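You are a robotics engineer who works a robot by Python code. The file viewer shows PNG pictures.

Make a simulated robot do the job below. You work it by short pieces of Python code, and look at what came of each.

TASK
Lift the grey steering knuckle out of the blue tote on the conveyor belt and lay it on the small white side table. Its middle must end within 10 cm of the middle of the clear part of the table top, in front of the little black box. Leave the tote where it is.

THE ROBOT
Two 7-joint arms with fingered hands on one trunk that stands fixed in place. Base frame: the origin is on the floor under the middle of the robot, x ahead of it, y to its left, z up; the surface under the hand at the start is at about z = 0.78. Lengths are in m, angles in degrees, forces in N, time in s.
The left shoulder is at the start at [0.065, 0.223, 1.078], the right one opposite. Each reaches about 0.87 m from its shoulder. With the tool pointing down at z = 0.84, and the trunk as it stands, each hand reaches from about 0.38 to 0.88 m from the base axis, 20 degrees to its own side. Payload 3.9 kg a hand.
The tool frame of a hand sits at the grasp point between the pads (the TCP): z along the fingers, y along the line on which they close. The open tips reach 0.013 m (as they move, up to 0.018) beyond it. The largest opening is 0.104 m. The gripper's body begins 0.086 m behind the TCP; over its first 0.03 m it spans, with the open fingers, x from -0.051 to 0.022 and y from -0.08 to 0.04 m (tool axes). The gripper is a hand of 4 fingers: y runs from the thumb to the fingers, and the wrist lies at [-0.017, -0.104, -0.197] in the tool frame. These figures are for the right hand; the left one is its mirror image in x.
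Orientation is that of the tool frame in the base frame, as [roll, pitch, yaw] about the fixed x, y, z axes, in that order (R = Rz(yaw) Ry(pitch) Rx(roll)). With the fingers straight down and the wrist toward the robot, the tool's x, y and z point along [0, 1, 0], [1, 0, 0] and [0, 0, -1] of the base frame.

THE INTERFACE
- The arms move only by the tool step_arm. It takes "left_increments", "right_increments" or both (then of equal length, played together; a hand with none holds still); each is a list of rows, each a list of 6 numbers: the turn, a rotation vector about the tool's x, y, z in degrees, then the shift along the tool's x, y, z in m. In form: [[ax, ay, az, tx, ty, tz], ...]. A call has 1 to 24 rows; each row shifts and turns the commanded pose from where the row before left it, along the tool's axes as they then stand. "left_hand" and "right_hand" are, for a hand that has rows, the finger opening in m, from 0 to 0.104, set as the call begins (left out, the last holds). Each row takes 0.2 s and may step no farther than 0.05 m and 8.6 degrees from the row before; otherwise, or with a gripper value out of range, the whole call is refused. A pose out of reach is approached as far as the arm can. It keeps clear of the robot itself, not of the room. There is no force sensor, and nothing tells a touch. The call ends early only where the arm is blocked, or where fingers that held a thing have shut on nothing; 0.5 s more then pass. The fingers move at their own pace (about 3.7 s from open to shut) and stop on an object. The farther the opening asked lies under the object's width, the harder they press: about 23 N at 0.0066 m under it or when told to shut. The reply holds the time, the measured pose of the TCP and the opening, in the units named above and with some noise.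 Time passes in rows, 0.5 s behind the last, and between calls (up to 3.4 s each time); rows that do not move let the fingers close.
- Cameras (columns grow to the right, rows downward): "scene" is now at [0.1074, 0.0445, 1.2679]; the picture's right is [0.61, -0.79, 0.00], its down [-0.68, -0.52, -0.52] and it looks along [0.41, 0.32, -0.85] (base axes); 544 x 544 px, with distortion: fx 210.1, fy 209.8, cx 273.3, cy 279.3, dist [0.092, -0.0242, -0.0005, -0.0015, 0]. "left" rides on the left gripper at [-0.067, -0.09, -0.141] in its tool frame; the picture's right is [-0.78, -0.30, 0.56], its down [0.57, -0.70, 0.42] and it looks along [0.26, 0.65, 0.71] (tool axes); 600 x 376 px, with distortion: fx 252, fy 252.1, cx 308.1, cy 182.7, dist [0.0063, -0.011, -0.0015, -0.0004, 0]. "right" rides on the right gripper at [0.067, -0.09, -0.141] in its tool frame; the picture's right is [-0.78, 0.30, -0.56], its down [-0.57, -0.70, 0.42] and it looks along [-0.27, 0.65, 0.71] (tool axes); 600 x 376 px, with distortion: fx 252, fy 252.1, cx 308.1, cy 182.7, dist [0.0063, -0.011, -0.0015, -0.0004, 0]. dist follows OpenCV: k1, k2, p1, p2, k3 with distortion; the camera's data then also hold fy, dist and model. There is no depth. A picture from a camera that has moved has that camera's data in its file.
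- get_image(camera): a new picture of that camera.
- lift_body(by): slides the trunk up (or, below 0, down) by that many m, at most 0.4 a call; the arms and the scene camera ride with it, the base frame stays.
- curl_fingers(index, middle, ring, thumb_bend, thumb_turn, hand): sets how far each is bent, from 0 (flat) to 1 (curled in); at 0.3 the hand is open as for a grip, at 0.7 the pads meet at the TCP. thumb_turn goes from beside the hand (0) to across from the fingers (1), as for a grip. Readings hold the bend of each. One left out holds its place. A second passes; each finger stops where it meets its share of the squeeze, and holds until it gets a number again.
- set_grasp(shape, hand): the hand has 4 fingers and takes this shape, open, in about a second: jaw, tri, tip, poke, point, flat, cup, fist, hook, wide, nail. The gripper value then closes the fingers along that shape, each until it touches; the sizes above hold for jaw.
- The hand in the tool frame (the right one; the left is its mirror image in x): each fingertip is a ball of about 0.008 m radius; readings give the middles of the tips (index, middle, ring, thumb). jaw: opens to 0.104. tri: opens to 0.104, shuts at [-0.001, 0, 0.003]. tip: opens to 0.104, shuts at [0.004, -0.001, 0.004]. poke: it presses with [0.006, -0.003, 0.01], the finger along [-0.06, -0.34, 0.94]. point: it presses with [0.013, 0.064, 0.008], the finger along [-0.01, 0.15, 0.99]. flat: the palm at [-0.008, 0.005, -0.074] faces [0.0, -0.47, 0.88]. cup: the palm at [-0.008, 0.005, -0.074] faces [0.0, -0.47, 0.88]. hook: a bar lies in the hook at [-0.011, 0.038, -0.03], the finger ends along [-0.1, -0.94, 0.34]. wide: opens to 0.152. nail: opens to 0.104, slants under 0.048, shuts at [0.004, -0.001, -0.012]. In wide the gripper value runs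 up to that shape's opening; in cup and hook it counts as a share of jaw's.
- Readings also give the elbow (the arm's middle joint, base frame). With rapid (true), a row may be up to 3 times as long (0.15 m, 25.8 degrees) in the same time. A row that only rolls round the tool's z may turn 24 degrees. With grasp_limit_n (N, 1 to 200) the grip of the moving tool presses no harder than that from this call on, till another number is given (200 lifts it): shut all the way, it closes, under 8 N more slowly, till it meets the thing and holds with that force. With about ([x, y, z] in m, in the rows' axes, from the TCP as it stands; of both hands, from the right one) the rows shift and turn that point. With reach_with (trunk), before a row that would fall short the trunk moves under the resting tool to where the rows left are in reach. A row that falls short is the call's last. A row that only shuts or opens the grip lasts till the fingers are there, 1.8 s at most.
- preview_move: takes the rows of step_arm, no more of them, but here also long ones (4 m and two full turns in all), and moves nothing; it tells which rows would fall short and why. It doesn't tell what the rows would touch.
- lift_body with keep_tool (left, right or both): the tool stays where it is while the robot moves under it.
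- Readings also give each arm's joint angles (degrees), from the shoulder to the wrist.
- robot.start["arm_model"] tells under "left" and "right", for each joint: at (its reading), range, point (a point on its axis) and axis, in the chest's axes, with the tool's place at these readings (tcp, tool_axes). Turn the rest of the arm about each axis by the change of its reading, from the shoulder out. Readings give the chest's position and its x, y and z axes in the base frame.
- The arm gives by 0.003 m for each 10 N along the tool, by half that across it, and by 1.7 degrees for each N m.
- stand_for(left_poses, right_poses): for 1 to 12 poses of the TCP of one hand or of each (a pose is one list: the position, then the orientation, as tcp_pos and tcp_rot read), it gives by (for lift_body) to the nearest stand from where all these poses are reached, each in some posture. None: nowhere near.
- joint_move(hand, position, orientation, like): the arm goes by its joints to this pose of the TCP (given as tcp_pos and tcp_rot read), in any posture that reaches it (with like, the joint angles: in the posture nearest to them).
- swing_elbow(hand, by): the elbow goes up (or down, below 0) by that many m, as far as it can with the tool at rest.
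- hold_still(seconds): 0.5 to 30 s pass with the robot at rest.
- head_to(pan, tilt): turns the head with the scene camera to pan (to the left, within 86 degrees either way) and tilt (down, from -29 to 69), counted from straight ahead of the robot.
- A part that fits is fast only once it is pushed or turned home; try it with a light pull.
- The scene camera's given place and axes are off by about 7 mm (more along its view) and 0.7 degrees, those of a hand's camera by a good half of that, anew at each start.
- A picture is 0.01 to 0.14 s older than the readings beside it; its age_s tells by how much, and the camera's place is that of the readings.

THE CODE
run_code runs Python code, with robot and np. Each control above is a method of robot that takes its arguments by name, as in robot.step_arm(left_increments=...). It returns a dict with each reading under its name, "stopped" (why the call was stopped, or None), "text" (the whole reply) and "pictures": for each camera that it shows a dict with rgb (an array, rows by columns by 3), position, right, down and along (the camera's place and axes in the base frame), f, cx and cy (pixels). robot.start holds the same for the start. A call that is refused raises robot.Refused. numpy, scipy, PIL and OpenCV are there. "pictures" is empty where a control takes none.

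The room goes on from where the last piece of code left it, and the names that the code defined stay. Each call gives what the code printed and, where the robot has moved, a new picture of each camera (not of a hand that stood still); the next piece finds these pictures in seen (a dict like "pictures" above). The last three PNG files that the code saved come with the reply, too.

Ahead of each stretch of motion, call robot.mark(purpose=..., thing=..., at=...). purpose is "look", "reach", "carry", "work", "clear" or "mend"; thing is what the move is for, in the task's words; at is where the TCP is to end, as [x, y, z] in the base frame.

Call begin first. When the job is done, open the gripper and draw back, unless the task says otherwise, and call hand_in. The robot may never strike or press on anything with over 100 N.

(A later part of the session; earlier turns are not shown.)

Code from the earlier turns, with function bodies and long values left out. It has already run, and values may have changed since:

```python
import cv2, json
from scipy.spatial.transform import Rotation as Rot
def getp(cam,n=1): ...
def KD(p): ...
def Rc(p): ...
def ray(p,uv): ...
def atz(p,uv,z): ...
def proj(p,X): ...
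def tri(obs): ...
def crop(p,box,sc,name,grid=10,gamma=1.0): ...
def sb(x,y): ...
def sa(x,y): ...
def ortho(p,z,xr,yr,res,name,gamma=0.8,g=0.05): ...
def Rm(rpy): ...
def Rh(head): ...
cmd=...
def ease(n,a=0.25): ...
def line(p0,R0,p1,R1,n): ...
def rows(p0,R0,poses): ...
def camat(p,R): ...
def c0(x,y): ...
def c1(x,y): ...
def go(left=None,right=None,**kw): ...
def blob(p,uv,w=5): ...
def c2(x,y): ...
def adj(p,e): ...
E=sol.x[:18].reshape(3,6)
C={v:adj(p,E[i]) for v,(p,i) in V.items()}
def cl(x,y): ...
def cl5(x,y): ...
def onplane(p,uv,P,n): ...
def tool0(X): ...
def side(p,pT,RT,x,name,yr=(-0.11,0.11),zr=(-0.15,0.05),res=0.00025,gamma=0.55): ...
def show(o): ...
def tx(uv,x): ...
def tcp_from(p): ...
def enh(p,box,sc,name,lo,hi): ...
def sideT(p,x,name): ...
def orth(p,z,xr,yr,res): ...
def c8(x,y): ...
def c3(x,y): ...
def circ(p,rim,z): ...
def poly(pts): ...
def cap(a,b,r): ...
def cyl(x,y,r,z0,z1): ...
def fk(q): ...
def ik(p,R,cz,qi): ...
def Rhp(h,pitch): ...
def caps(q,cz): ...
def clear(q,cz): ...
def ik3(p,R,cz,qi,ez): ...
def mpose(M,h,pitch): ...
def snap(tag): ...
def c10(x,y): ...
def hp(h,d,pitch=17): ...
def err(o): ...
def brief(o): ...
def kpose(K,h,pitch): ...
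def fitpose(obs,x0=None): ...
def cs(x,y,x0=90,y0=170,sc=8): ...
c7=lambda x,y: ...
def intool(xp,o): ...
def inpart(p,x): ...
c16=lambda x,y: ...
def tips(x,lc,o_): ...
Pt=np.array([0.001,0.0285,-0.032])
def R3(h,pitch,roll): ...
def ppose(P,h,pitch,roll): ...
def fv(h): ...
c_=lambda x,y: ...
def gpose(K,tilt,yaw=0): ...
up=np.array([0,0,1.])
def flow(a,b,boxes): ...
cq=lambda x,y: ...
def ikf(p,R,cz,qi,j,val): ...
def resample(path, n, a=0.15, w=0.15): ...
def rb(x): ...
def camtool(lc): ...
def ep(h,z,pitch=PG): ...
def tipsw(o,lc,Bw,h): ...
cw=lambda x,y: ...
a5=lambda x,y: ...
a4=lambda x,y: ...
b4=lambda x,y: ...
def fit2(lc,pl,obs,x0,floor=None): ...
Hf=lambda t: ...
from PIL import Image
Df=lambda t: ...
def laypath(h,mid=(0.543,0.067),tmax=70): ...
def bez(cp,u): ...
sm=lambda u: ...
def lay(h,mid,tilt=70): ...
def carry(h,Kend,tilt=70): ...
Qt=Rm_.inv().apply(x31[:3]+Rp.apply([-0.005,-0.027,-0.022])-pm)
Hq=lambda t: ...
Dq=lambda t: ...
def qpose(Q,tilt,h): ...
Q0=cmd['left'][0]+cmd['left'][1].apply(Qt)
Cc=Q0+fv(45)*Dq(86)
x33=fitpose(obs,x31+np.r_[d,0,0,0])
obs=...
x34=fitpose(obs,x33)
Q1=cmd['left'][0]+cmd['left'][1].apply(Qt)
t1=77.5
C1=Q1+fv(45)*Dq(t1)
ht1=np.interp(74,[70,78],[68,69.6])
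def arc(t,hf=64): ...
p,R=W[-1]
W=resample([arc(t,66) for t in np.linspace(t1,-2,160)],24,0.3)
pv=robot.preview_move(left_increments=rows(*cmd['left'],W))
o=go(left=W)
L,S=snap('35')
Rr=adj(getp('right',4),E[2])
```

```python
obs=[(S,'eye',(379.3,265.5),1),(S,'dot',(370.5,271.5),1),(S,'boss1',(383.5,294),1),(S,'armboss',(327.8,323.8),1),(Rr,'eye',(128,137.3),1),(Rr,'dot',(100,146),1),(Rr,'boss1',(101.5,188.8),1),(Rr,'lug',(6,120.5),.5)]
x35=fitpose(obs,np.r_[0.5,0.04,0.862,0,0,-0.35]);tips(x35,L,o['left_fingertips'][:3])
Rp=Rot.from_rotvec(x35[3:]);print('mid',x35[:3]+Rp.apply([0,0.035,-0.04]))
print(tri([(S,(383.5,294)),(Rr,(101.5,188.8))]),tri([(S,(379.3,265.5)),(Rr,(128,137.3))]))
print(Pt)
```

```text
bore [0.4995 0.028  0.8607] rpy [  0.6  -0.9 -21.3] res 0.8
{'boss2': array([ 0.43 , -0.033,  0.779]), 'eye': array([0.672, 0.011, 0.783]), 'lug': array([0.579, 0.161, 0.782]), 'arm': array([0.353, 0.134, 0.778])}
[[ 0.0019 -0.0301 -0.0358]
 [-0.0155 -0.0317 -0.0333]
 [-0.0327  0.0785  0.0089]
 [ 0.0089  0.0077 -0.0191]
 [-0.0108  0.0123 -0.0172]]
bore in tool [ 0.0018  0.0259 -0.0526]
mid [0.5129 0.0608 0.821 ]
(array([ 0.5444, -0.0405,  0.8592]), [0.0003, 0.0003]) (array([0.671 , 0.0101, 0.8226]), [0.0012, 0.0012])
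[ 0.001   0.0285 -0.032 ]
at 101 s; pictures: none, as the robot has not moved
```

```python
p0,R0=cmd['left'];P0=p0+R0.apply(Pt)
Rend=R3(25,5,0);Pend=np.array([0.46,0.24,1.08]);rv=(R0.inv()*Rend).as_rotvec()
def outpath(off=np.zeros(3)):
    path=[(p0+up*z+fv(66)*0.003*z/0.06+off*min(1,z/0.015),R0) for z in np.linspace(0,0.06,13)]
    Pa=path[-1][0]+R0.apply(Pt)
    for u in np.linspace(0,1,50)[1:]:
        R=R0*Rot.from_rotvec(rv*sm(u));path.append((bez([Pa,Pa+up*0.09,Pend+[0.02,-0.12,-0.03],Pend],u)-R.apply(Pt),R))
    return resample(path,17,0.42)
W=outpath();print(np.abs(np.array(rows(*cmd['left'],W))).max(0))
pv=robot.preview_move(left_increments=rows(*cmd['left'],W));print(pv['text'])
robot.mark(purpose='clear',thing='grey steering knuckle',at=[float(x) for x in W[-1][0]])
o=robot.curl_fingers(index=0.78,middle=0.78,hand='left');show(o);brief(o)
L,S=snap('36');tips(x35,L,o['left_fingertips'][:3])
```

```text
[2.8689 2.9796 6.6369 0.0271 0.0201 0.0244]
every row is in reach
left fingertips at the last pose, as now bent (base frame): [[0.424, 0.214, 1.076], [0.415, 0.228, 1.077], [0.507, 0.303, 1.077], [0.434, 0.107, 1.126]]
{'stopped': None, 'clock': 102.3, 'left_tcp_pos': [0.4935, 0.0273, 0.8018], 'left_tcp_rot': [154.9, -6.5, 156.0], 'left_finger_gap': 0.1091, 'left_shape': 'fingers', 'left_bend': [0.85, 0.8, 0.0, 0.01, 0.0], 'left_fingertips': [[-0.0052, -0.0167, -0.0231], [0.0112, -0.0116, -0.0156], [0.0395, 0.0975, -0.0248], [-0.1065, -0.0471, -0.089]], 'left_joint angles': [67.8, 1.8, -107.8, 69.2, 53.7, -114.6, 154.7], 'left_elbow': [0.3365, 0.1525, 1.1245], 'chest position': [0.0004, 0.0004, 1.246]}
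102.3 None [0.85, 0.8, 0.0, 0.01, 0.0] [[-0.0052, -0.0167, -0.0231], [0.0112, -0.0116, -0.0156], [0.0395, 0.0975, -0.0248]]
cmd [0.4907 0.0266 0.8021] err [ 0.0028  0.0007 -0.0003] rot err [-0.42 -0.33 -0.47] {'fore': 0.315, 'link': 0.48, 'house': 0.447, 'elbow': 0.277}
[[-0.0003 -0.0273 -0.0443]
 [-0.0168 -0.0187 -0.0469]
 [-0.0334  0.0777  0.0098]
 [ 0.0085  0.0071 -0.0183]
 [-0.0112  0.0116 -0.0163]]
bore in tool [ 0.0014  0.0263 -0.0517]
at 102 s; pictures: scene, left
```

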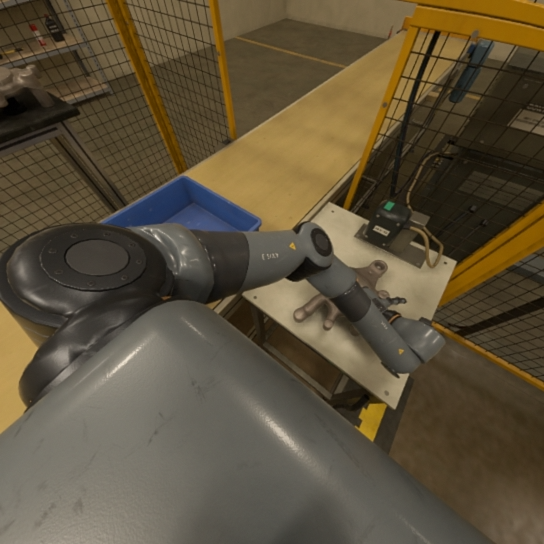

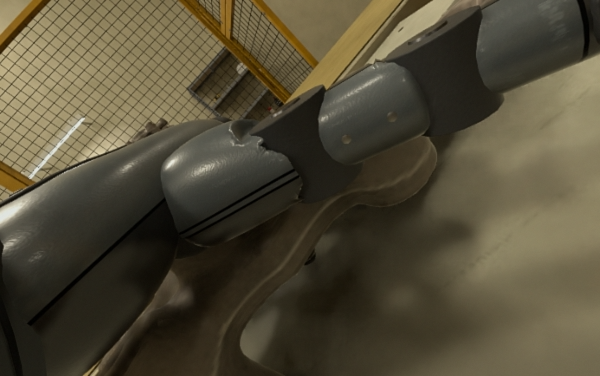

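```python
g=robot.get_image(camera='right');print([k for k in g]);print(g['text'][:900])
pv=robot.preview_move(left_increments=[[0,0,0,0,0,0]]);print(pv['text'])
ft=np.array(pv['left fingertips at the last pose, as now bent (base frame)'])
print(Rp.inv().apply(ft-x35[:3]));print(cmd['left'][1].inv().apply(ft-cmd['left'][0]))
Rr=adj(getp('right',4),E[2]);crop(Rr,(0,120,130,230),9,'r.png',gamma=0.7)
print(flow(C['r35'],Rr,[(105,122,150,160),(0,140,50,165)]),flow(C['r35'],Rr,[(190,120,250,160)]))
```

```text
['stopped', 'text', 'taken', 'pictures']
taken
every row is in reach
left fingertips at the last pose, as now bent (base frame): [[0.489, 0.001, 0.812], [0.476, 0.015, 0.809], [0.496, 0.111, 0.867], [0.563, -0.093, 0.848]]
[[-0.0007 -0.0295 -0.0484]
 [-0.018  -0.0212 -0.0512]
 [-0.0333  0.0761  0.0061]
 [ 0.1029 -0.0898 -0.0133]]
[[-0.0077 -0.0173 -0.02  ]
 [ 0.0094 -0.0127 -0.0122]
 [ 0.0375  0.0973 -0.0223]
 [-0.1087 -0.0472 -0.0872]]
[[0.25999999046325684, -0.029999999329447746], [0.25, -0.20999999344348907]] [[0.14000000059604645, 0.09000000357627869]]
at 102 s; pictures: scene, r.png
```

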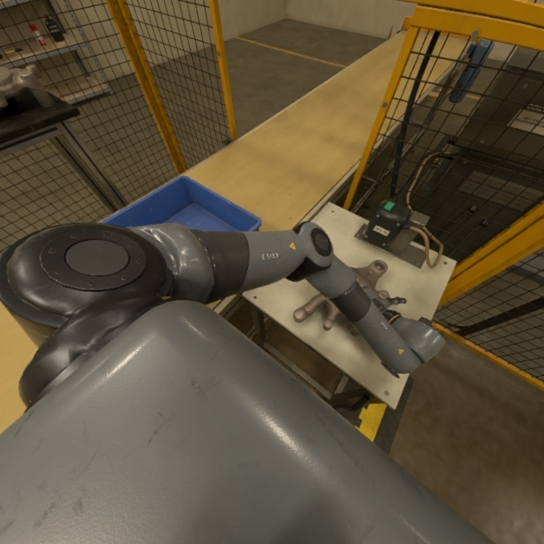

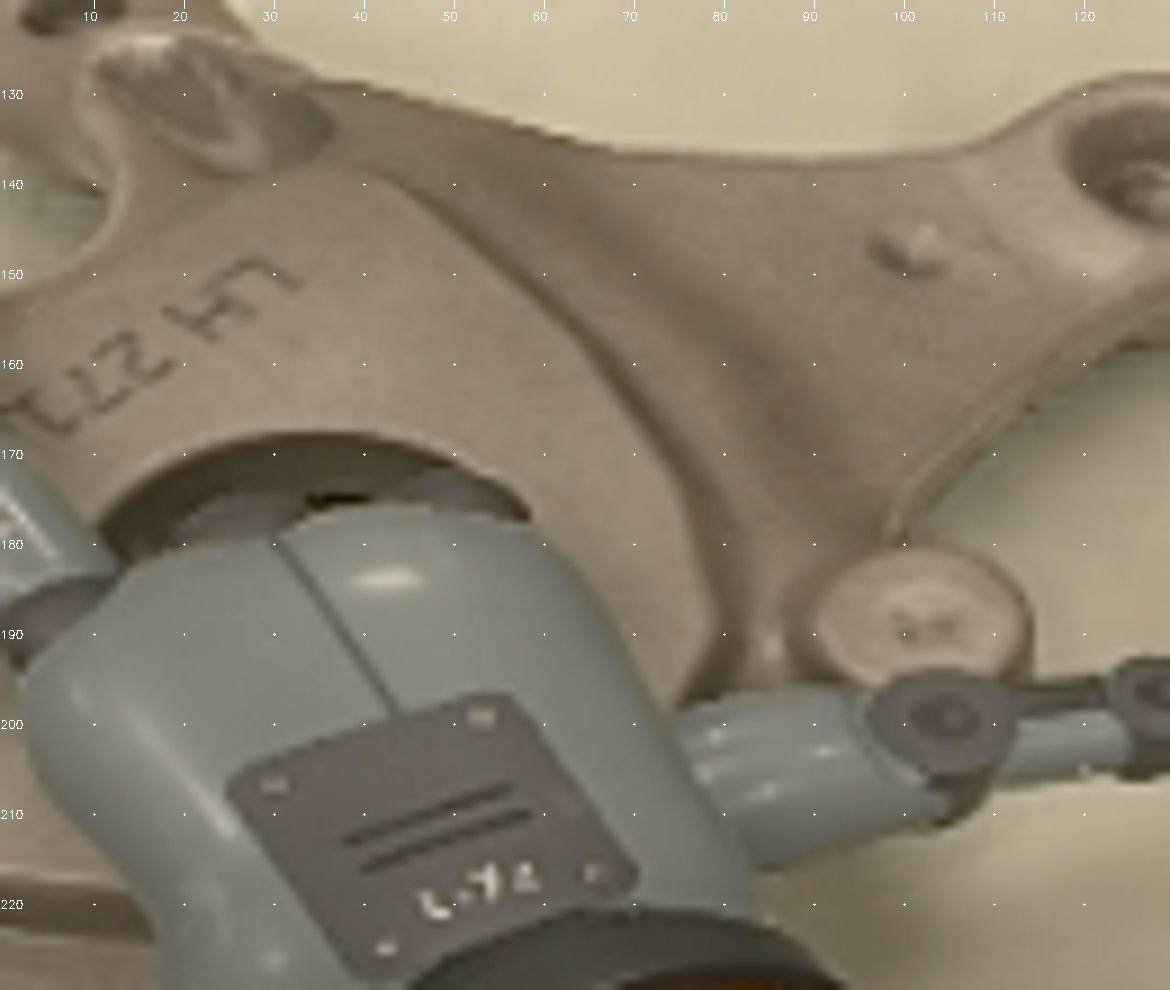

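```python
o=robot.curl_fingers(index=0.76,middle=0.76,hand='left');show(o);brief(o)
L,S=snap('37');tips(x35,L,o['left_fingertips'][:3])
```

```text
{'stopped': None, 'clock': 103.6, 'left_tcp_pos': [0.4918, 0.026, 0.8009], 'left_tcp_rot': [155.0, -7.0, 155.6], 'left_finger_gap': 0.1213, 'left_shape': 'fingers', 'left_bend': [0.76, 0.77, 0.0, 0.0, 0.0], 'left_fingertips': [[-0.0056, -0.0048, -0.0061], [0.0103, -0.0056, -0.0074], [0.0395, 0.0975, -0.0248], [-0.1075, -0.0457, -0.0884]], 'left_joint angles': [67.8, 1.6, -107.9, 69.2, 53.9, -114.5, 154.5], 'left_elbow': [0.3361, 0.1483, 1.1222], 'chest position': [-0.0003, -0.0008, 1.2465]}
103.6 None [0.76, 0.77, 0.0, 0.0, 0.0] [[-0.0056, -0.0048, -0.0061], [0.0103, -0.0056, -0.0074], [0.0395, 0.0975, -0.0248]]
cmd [0.4907 0.0266 0.8021] err [ 0.0011 -0.0006 -0.0012] rot err [-0.36 -0.04  0.1 ] {'fore': 0.316, 'link': 0.481, 'house': 0.448, 'elbow': 0.278}
[[-0.003  -0.0114 -0.0572]
 [-0.0187 -0.0119 -0.0542]
 [-0.0353  0.0758  0.0075]
 [ 0.0063  0.0051 -0.0208]
 [-0.0134  0.0097 -0.0187]]
bore in tool [-0.0003  0.0292 -0.0533]
at 104 s; pictures: scene, left
```

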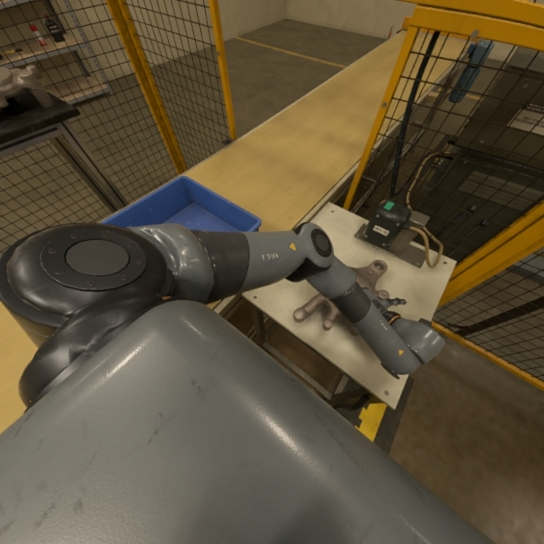

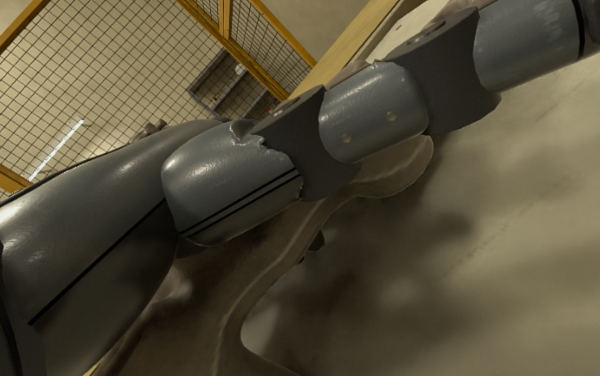

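```python
off=Rp.apply([0.008,0.007,0]);off[2]=0
def outpath():
    path=[(p0+up*z+off*min(1,z/0.035),R0) for z in np.linspace(0,0.065,14)]
    Pa=path[-1][0]+R0.apply(Pt)
    for u in np.linspace(0,1,50)[1:]:
        R=R0*Rot.from_rotvec(rv*sm(u));path.append((bez([Pa,Pa+up*0.09,Pend+[0.02,-0.12,-0.03],Pend],u)-R.apply(Pt),R))
    return resample(path,19,0.45)
W=outpath();print(np.abs(np.array(rows(*cmd['left'],W))).max(0))
pv=robot.preview_move(left_increments=rows(*cmd['left'],W));assert 'every row is in reach' in pv['text'],pv['text']
robot.mark(purpose='clear',thing='grey steering knuckle',at=[float(x) for x in W[-1][0]])
o=go(left=W);brief(o)
L,S=snap('38');Rr=adj(getp('right',4),E[2]);C['r38']=Rr
crop(S,(235,190,465,420),5,'s.png',gamma=0.8)
print(flow(C['r35'],Rr,[(105,122,150,160),(0,140,50,165),(190,120,250,160)]))
```

```text
[2.7599 2.8664 6.3847 0.0256 0.0181 0.0226]
{'stopped': None, 'clock': 108.3, 'left_tcp_pos': [0.4385, 0.2261, 1.0433], 'left_tcp_rot': [175.0, -0.2, 115.4], 'left_finger_gap': 0.1217, 'left_shape': 'fingers', 'left_bend': [0.76, 0.76, 0.0, 0.0, 0.0], 'left_fingertips': [[-0.0056, -0.0048, -0.0061], [0.0113, -0.0045, -0.0075], [0.0395, 0.0975, -0.0248], [-0.1075, -0.0457, -0.0884]], 'left_joint angles': [4.8, 21.7, -22.8, 143.8, -12.4, -112.8, 47.2], 'left_elbow': [0.1249, 0.3172, 0.9763], "left joints allow a turn about the tool's z of": [20.0, -30.0], 'chest position': [0.0001, -0.0006, 1.2468]}
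108.3 None [0.76, 0.76, 0.0, 0.0, 0.0] [[-0.0056, -0.0048, -0.0061], [0.0113, -0.0045, -0.0075], [0.0395, 0.0975, -0.0248]]
cmd [0.4372 0.2283 1.0456] err [ 0.0013 -0.0022 -0.0023] rot err [ 0.    0.23 -0.38] {'fore': 0.141, 'link': 0.332, 'house': 0.29, 'elbow': 0.057}
[[-0.20999999344348907, -0.1599999964237213], [0.05999999865889549, -0.10000000149011612], [-0.009999999776482582, -0.05999999865889549]]
at 108 s; pictures: scene, left, s.png
```

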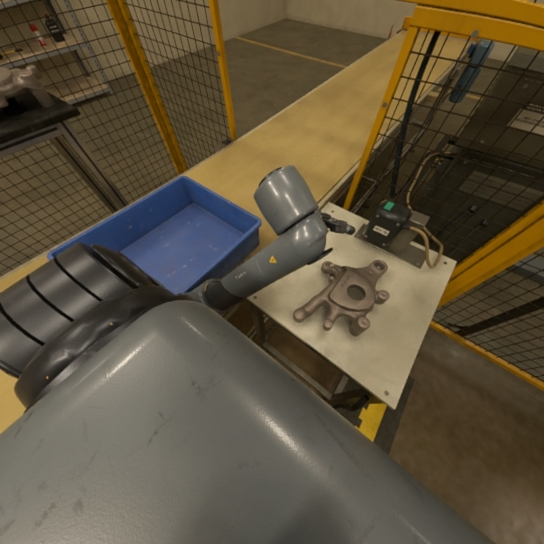

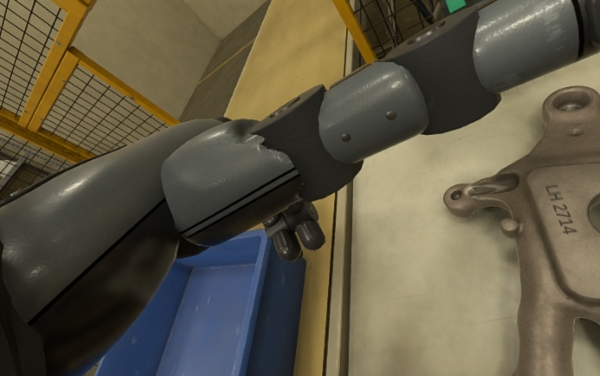

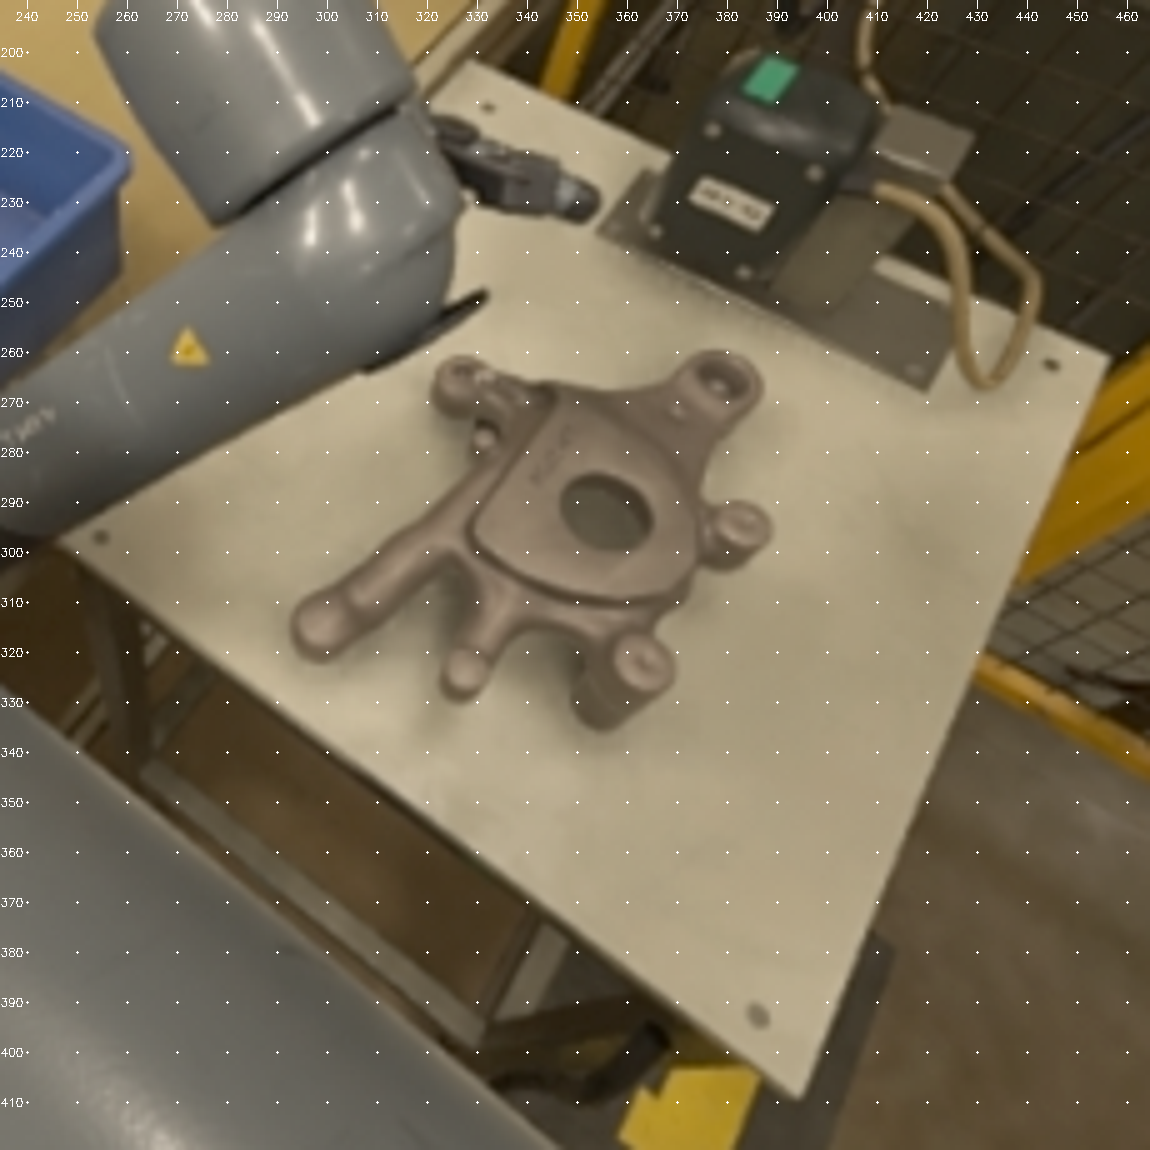

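```python
o=robot.set_grasp(shape='jaw',hand='left');brief(o)
L,S=snap('39');Rr=adj(getp('right',4),E[2])
obs=[(S,'eye',(379.2,265.4),1),(S,'dot',(370.4,271.5),1),(S,'boss1',(383.5,294),1),(S,'boss2',(363.3,321.8),1),(S,'bore',(356,292),1),(S,'armboss',(327.8,323.8),1),(Rr,'eye',(128,137.3),1),(Rr,'boss1',(101.5,188.8),1)]
xf=fitpose(obs,x35);Rp=Rot.from_rotvec(xf[3:]);m=xf[:3]+Rp.apply([0,0.035,-0.04]);print('mid',m,'off',np.linalg.norm(m[:2]-[0.543,0.067]),'bore off',np.linalg.norm(xf[:2]-[0.543,0.067]))
print('table',[atz(S,uv,0.78).round(3) for uv in ((329,201.5),(456.5,261),(394.5,409.5))])
im=S['rgb'].astype(np.uint8).copy();im=cv2.resize(im,None,fx=4,fy=4,interpolation=cv2.INTER_CUBIC)
for c in ((0.028,0.785),(0.512,0.791),(0.510,0.406)):
    uv=proj(S,np.r_[c,0.92])[0];cv2.circle(im,(int(uv[0]*4+2),int(uv[1]*4+2)),5,(255,0,0),2)
for a in np.linspace(0,6.28,50):
    uv=proj(S,np.array([0.543+0.1*np.cos(a),0.067+0.1*np.sin(a),0.82]))[0];cv2.circle(im,(int(uv[0]*4+2),int(uv[1]*4+2)),2,(0,255,0),-1)
uv=proj(S,m)[0];cv2.circle(im,(int(uv[0]*4+2),int(uv[1]*4+2)),5,(255,0,0),-1)
Image.fromarray(im[600:1700,120:1900]).save('s.png')
```

```text
109.2 None [0.31, 0.31, 0.28, 0.36, 0.93] [[-0.0122, 0.0585, 0.0024], [0.0112, 0.0577, 0.0039], [0.0346, 0.0629, -0.0001]]
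cmd [0.4372 0.2283 1.0456] err [ 0.0014 -0.0024 -0.0023] rot err [ 0.    0.23 -0.38] {'fore': 0.141, 'link': 0.332, 'house': 0.29, 'elbow': 0.057}
bore [0.4967 0.0271 0.8661] rpy [  0.2  -0.2 -21.2] res 0.6
{'boss2': array([ 0.426, -0.035,  0.785]), 'eye': array([0.668, 0.01 , 0.786]), 'lug': array([0.575, 0.16 , 0.786]), 'arm': array([0.349, 0.132, 0.785])}
mid [0.5096 0.0599 0.8263] off 0.03418221772167077 bore off 0.06107520319841178
table [array([0.907, 0.333, 0.78 ]), array([ 0.892, -0.202,  0.78 ]), array([ 0.301, -0.202,  0.78 ])]
at 109 s; pictures: scene, left, s.png
```

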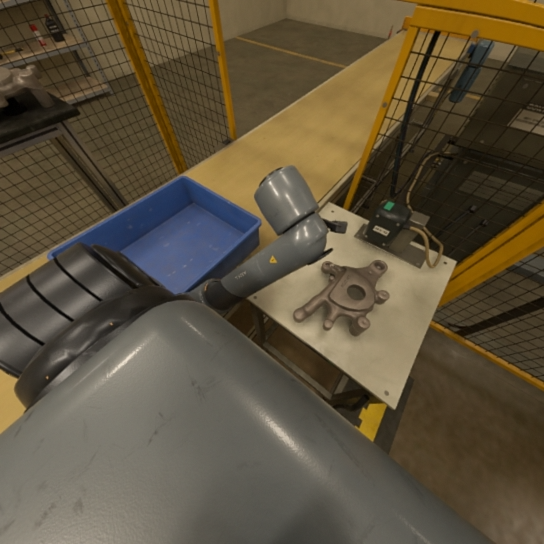

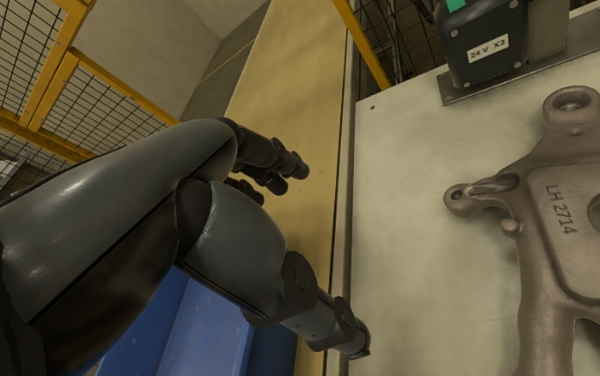

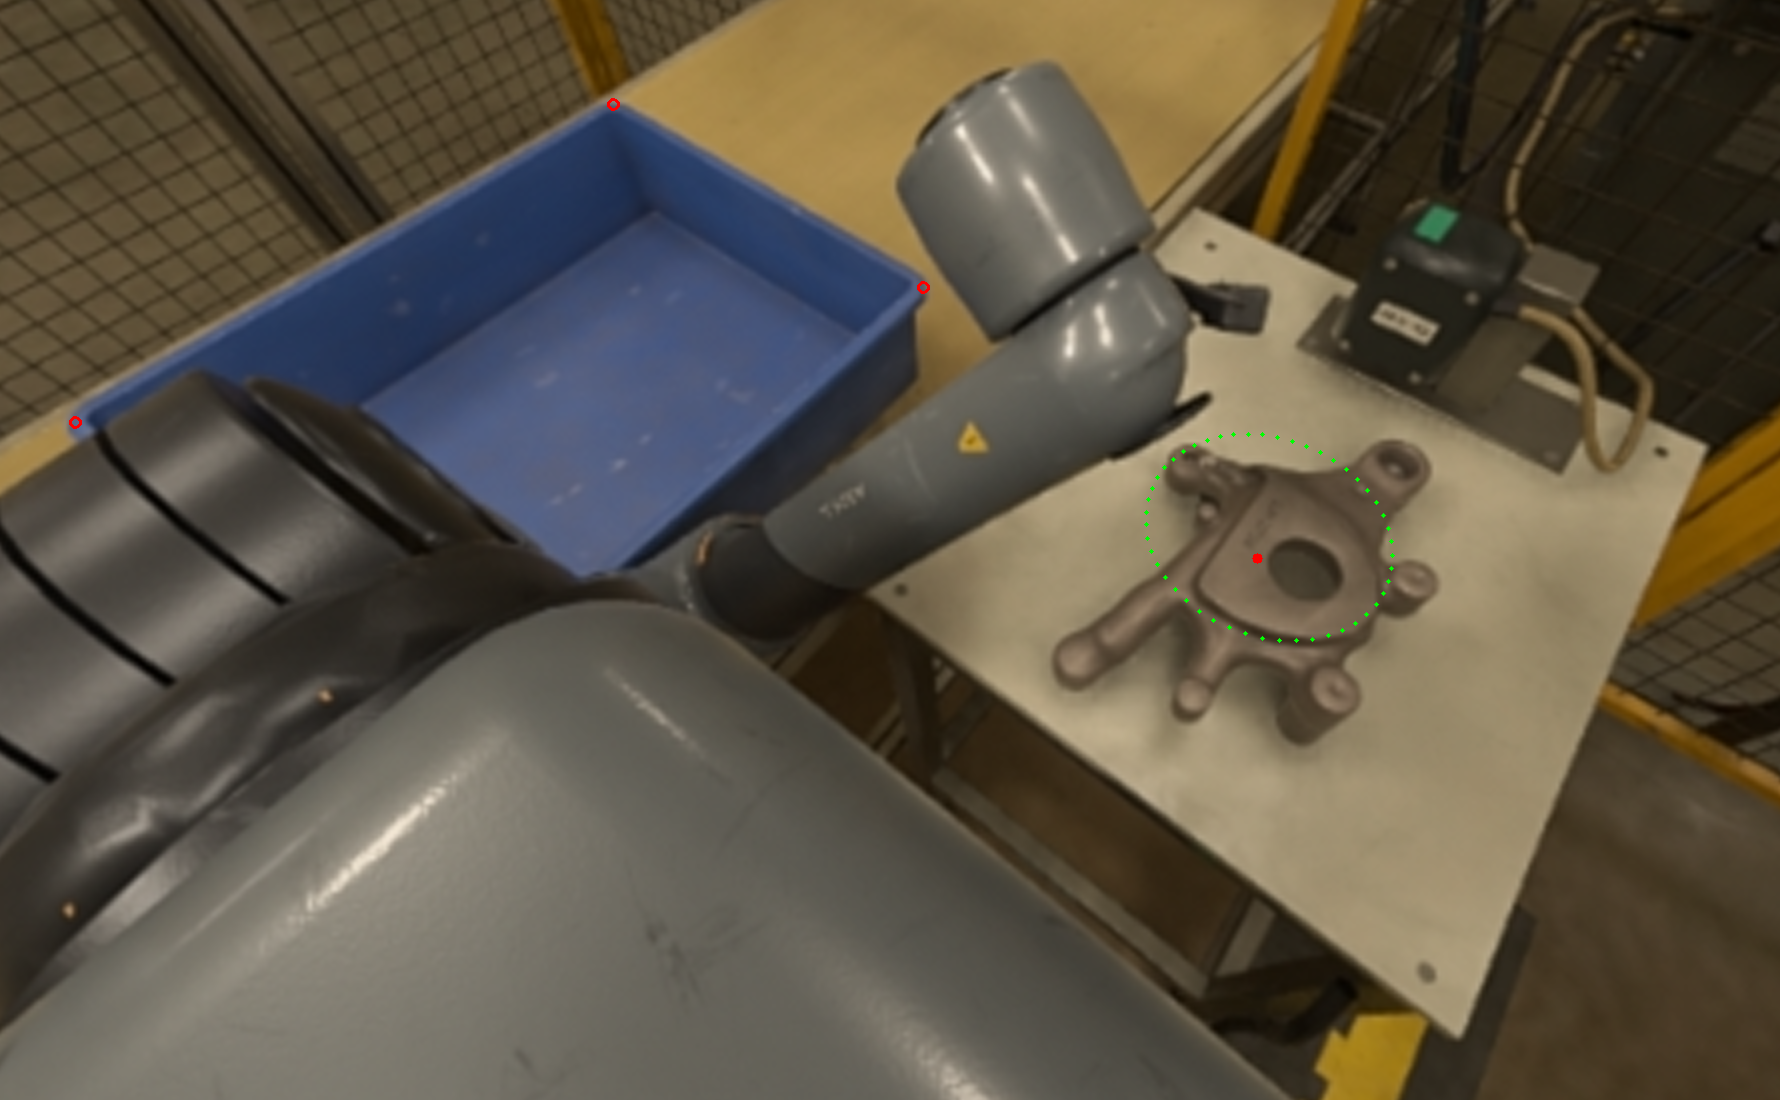

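Request:
hand_in()

```text
Handed in.
```

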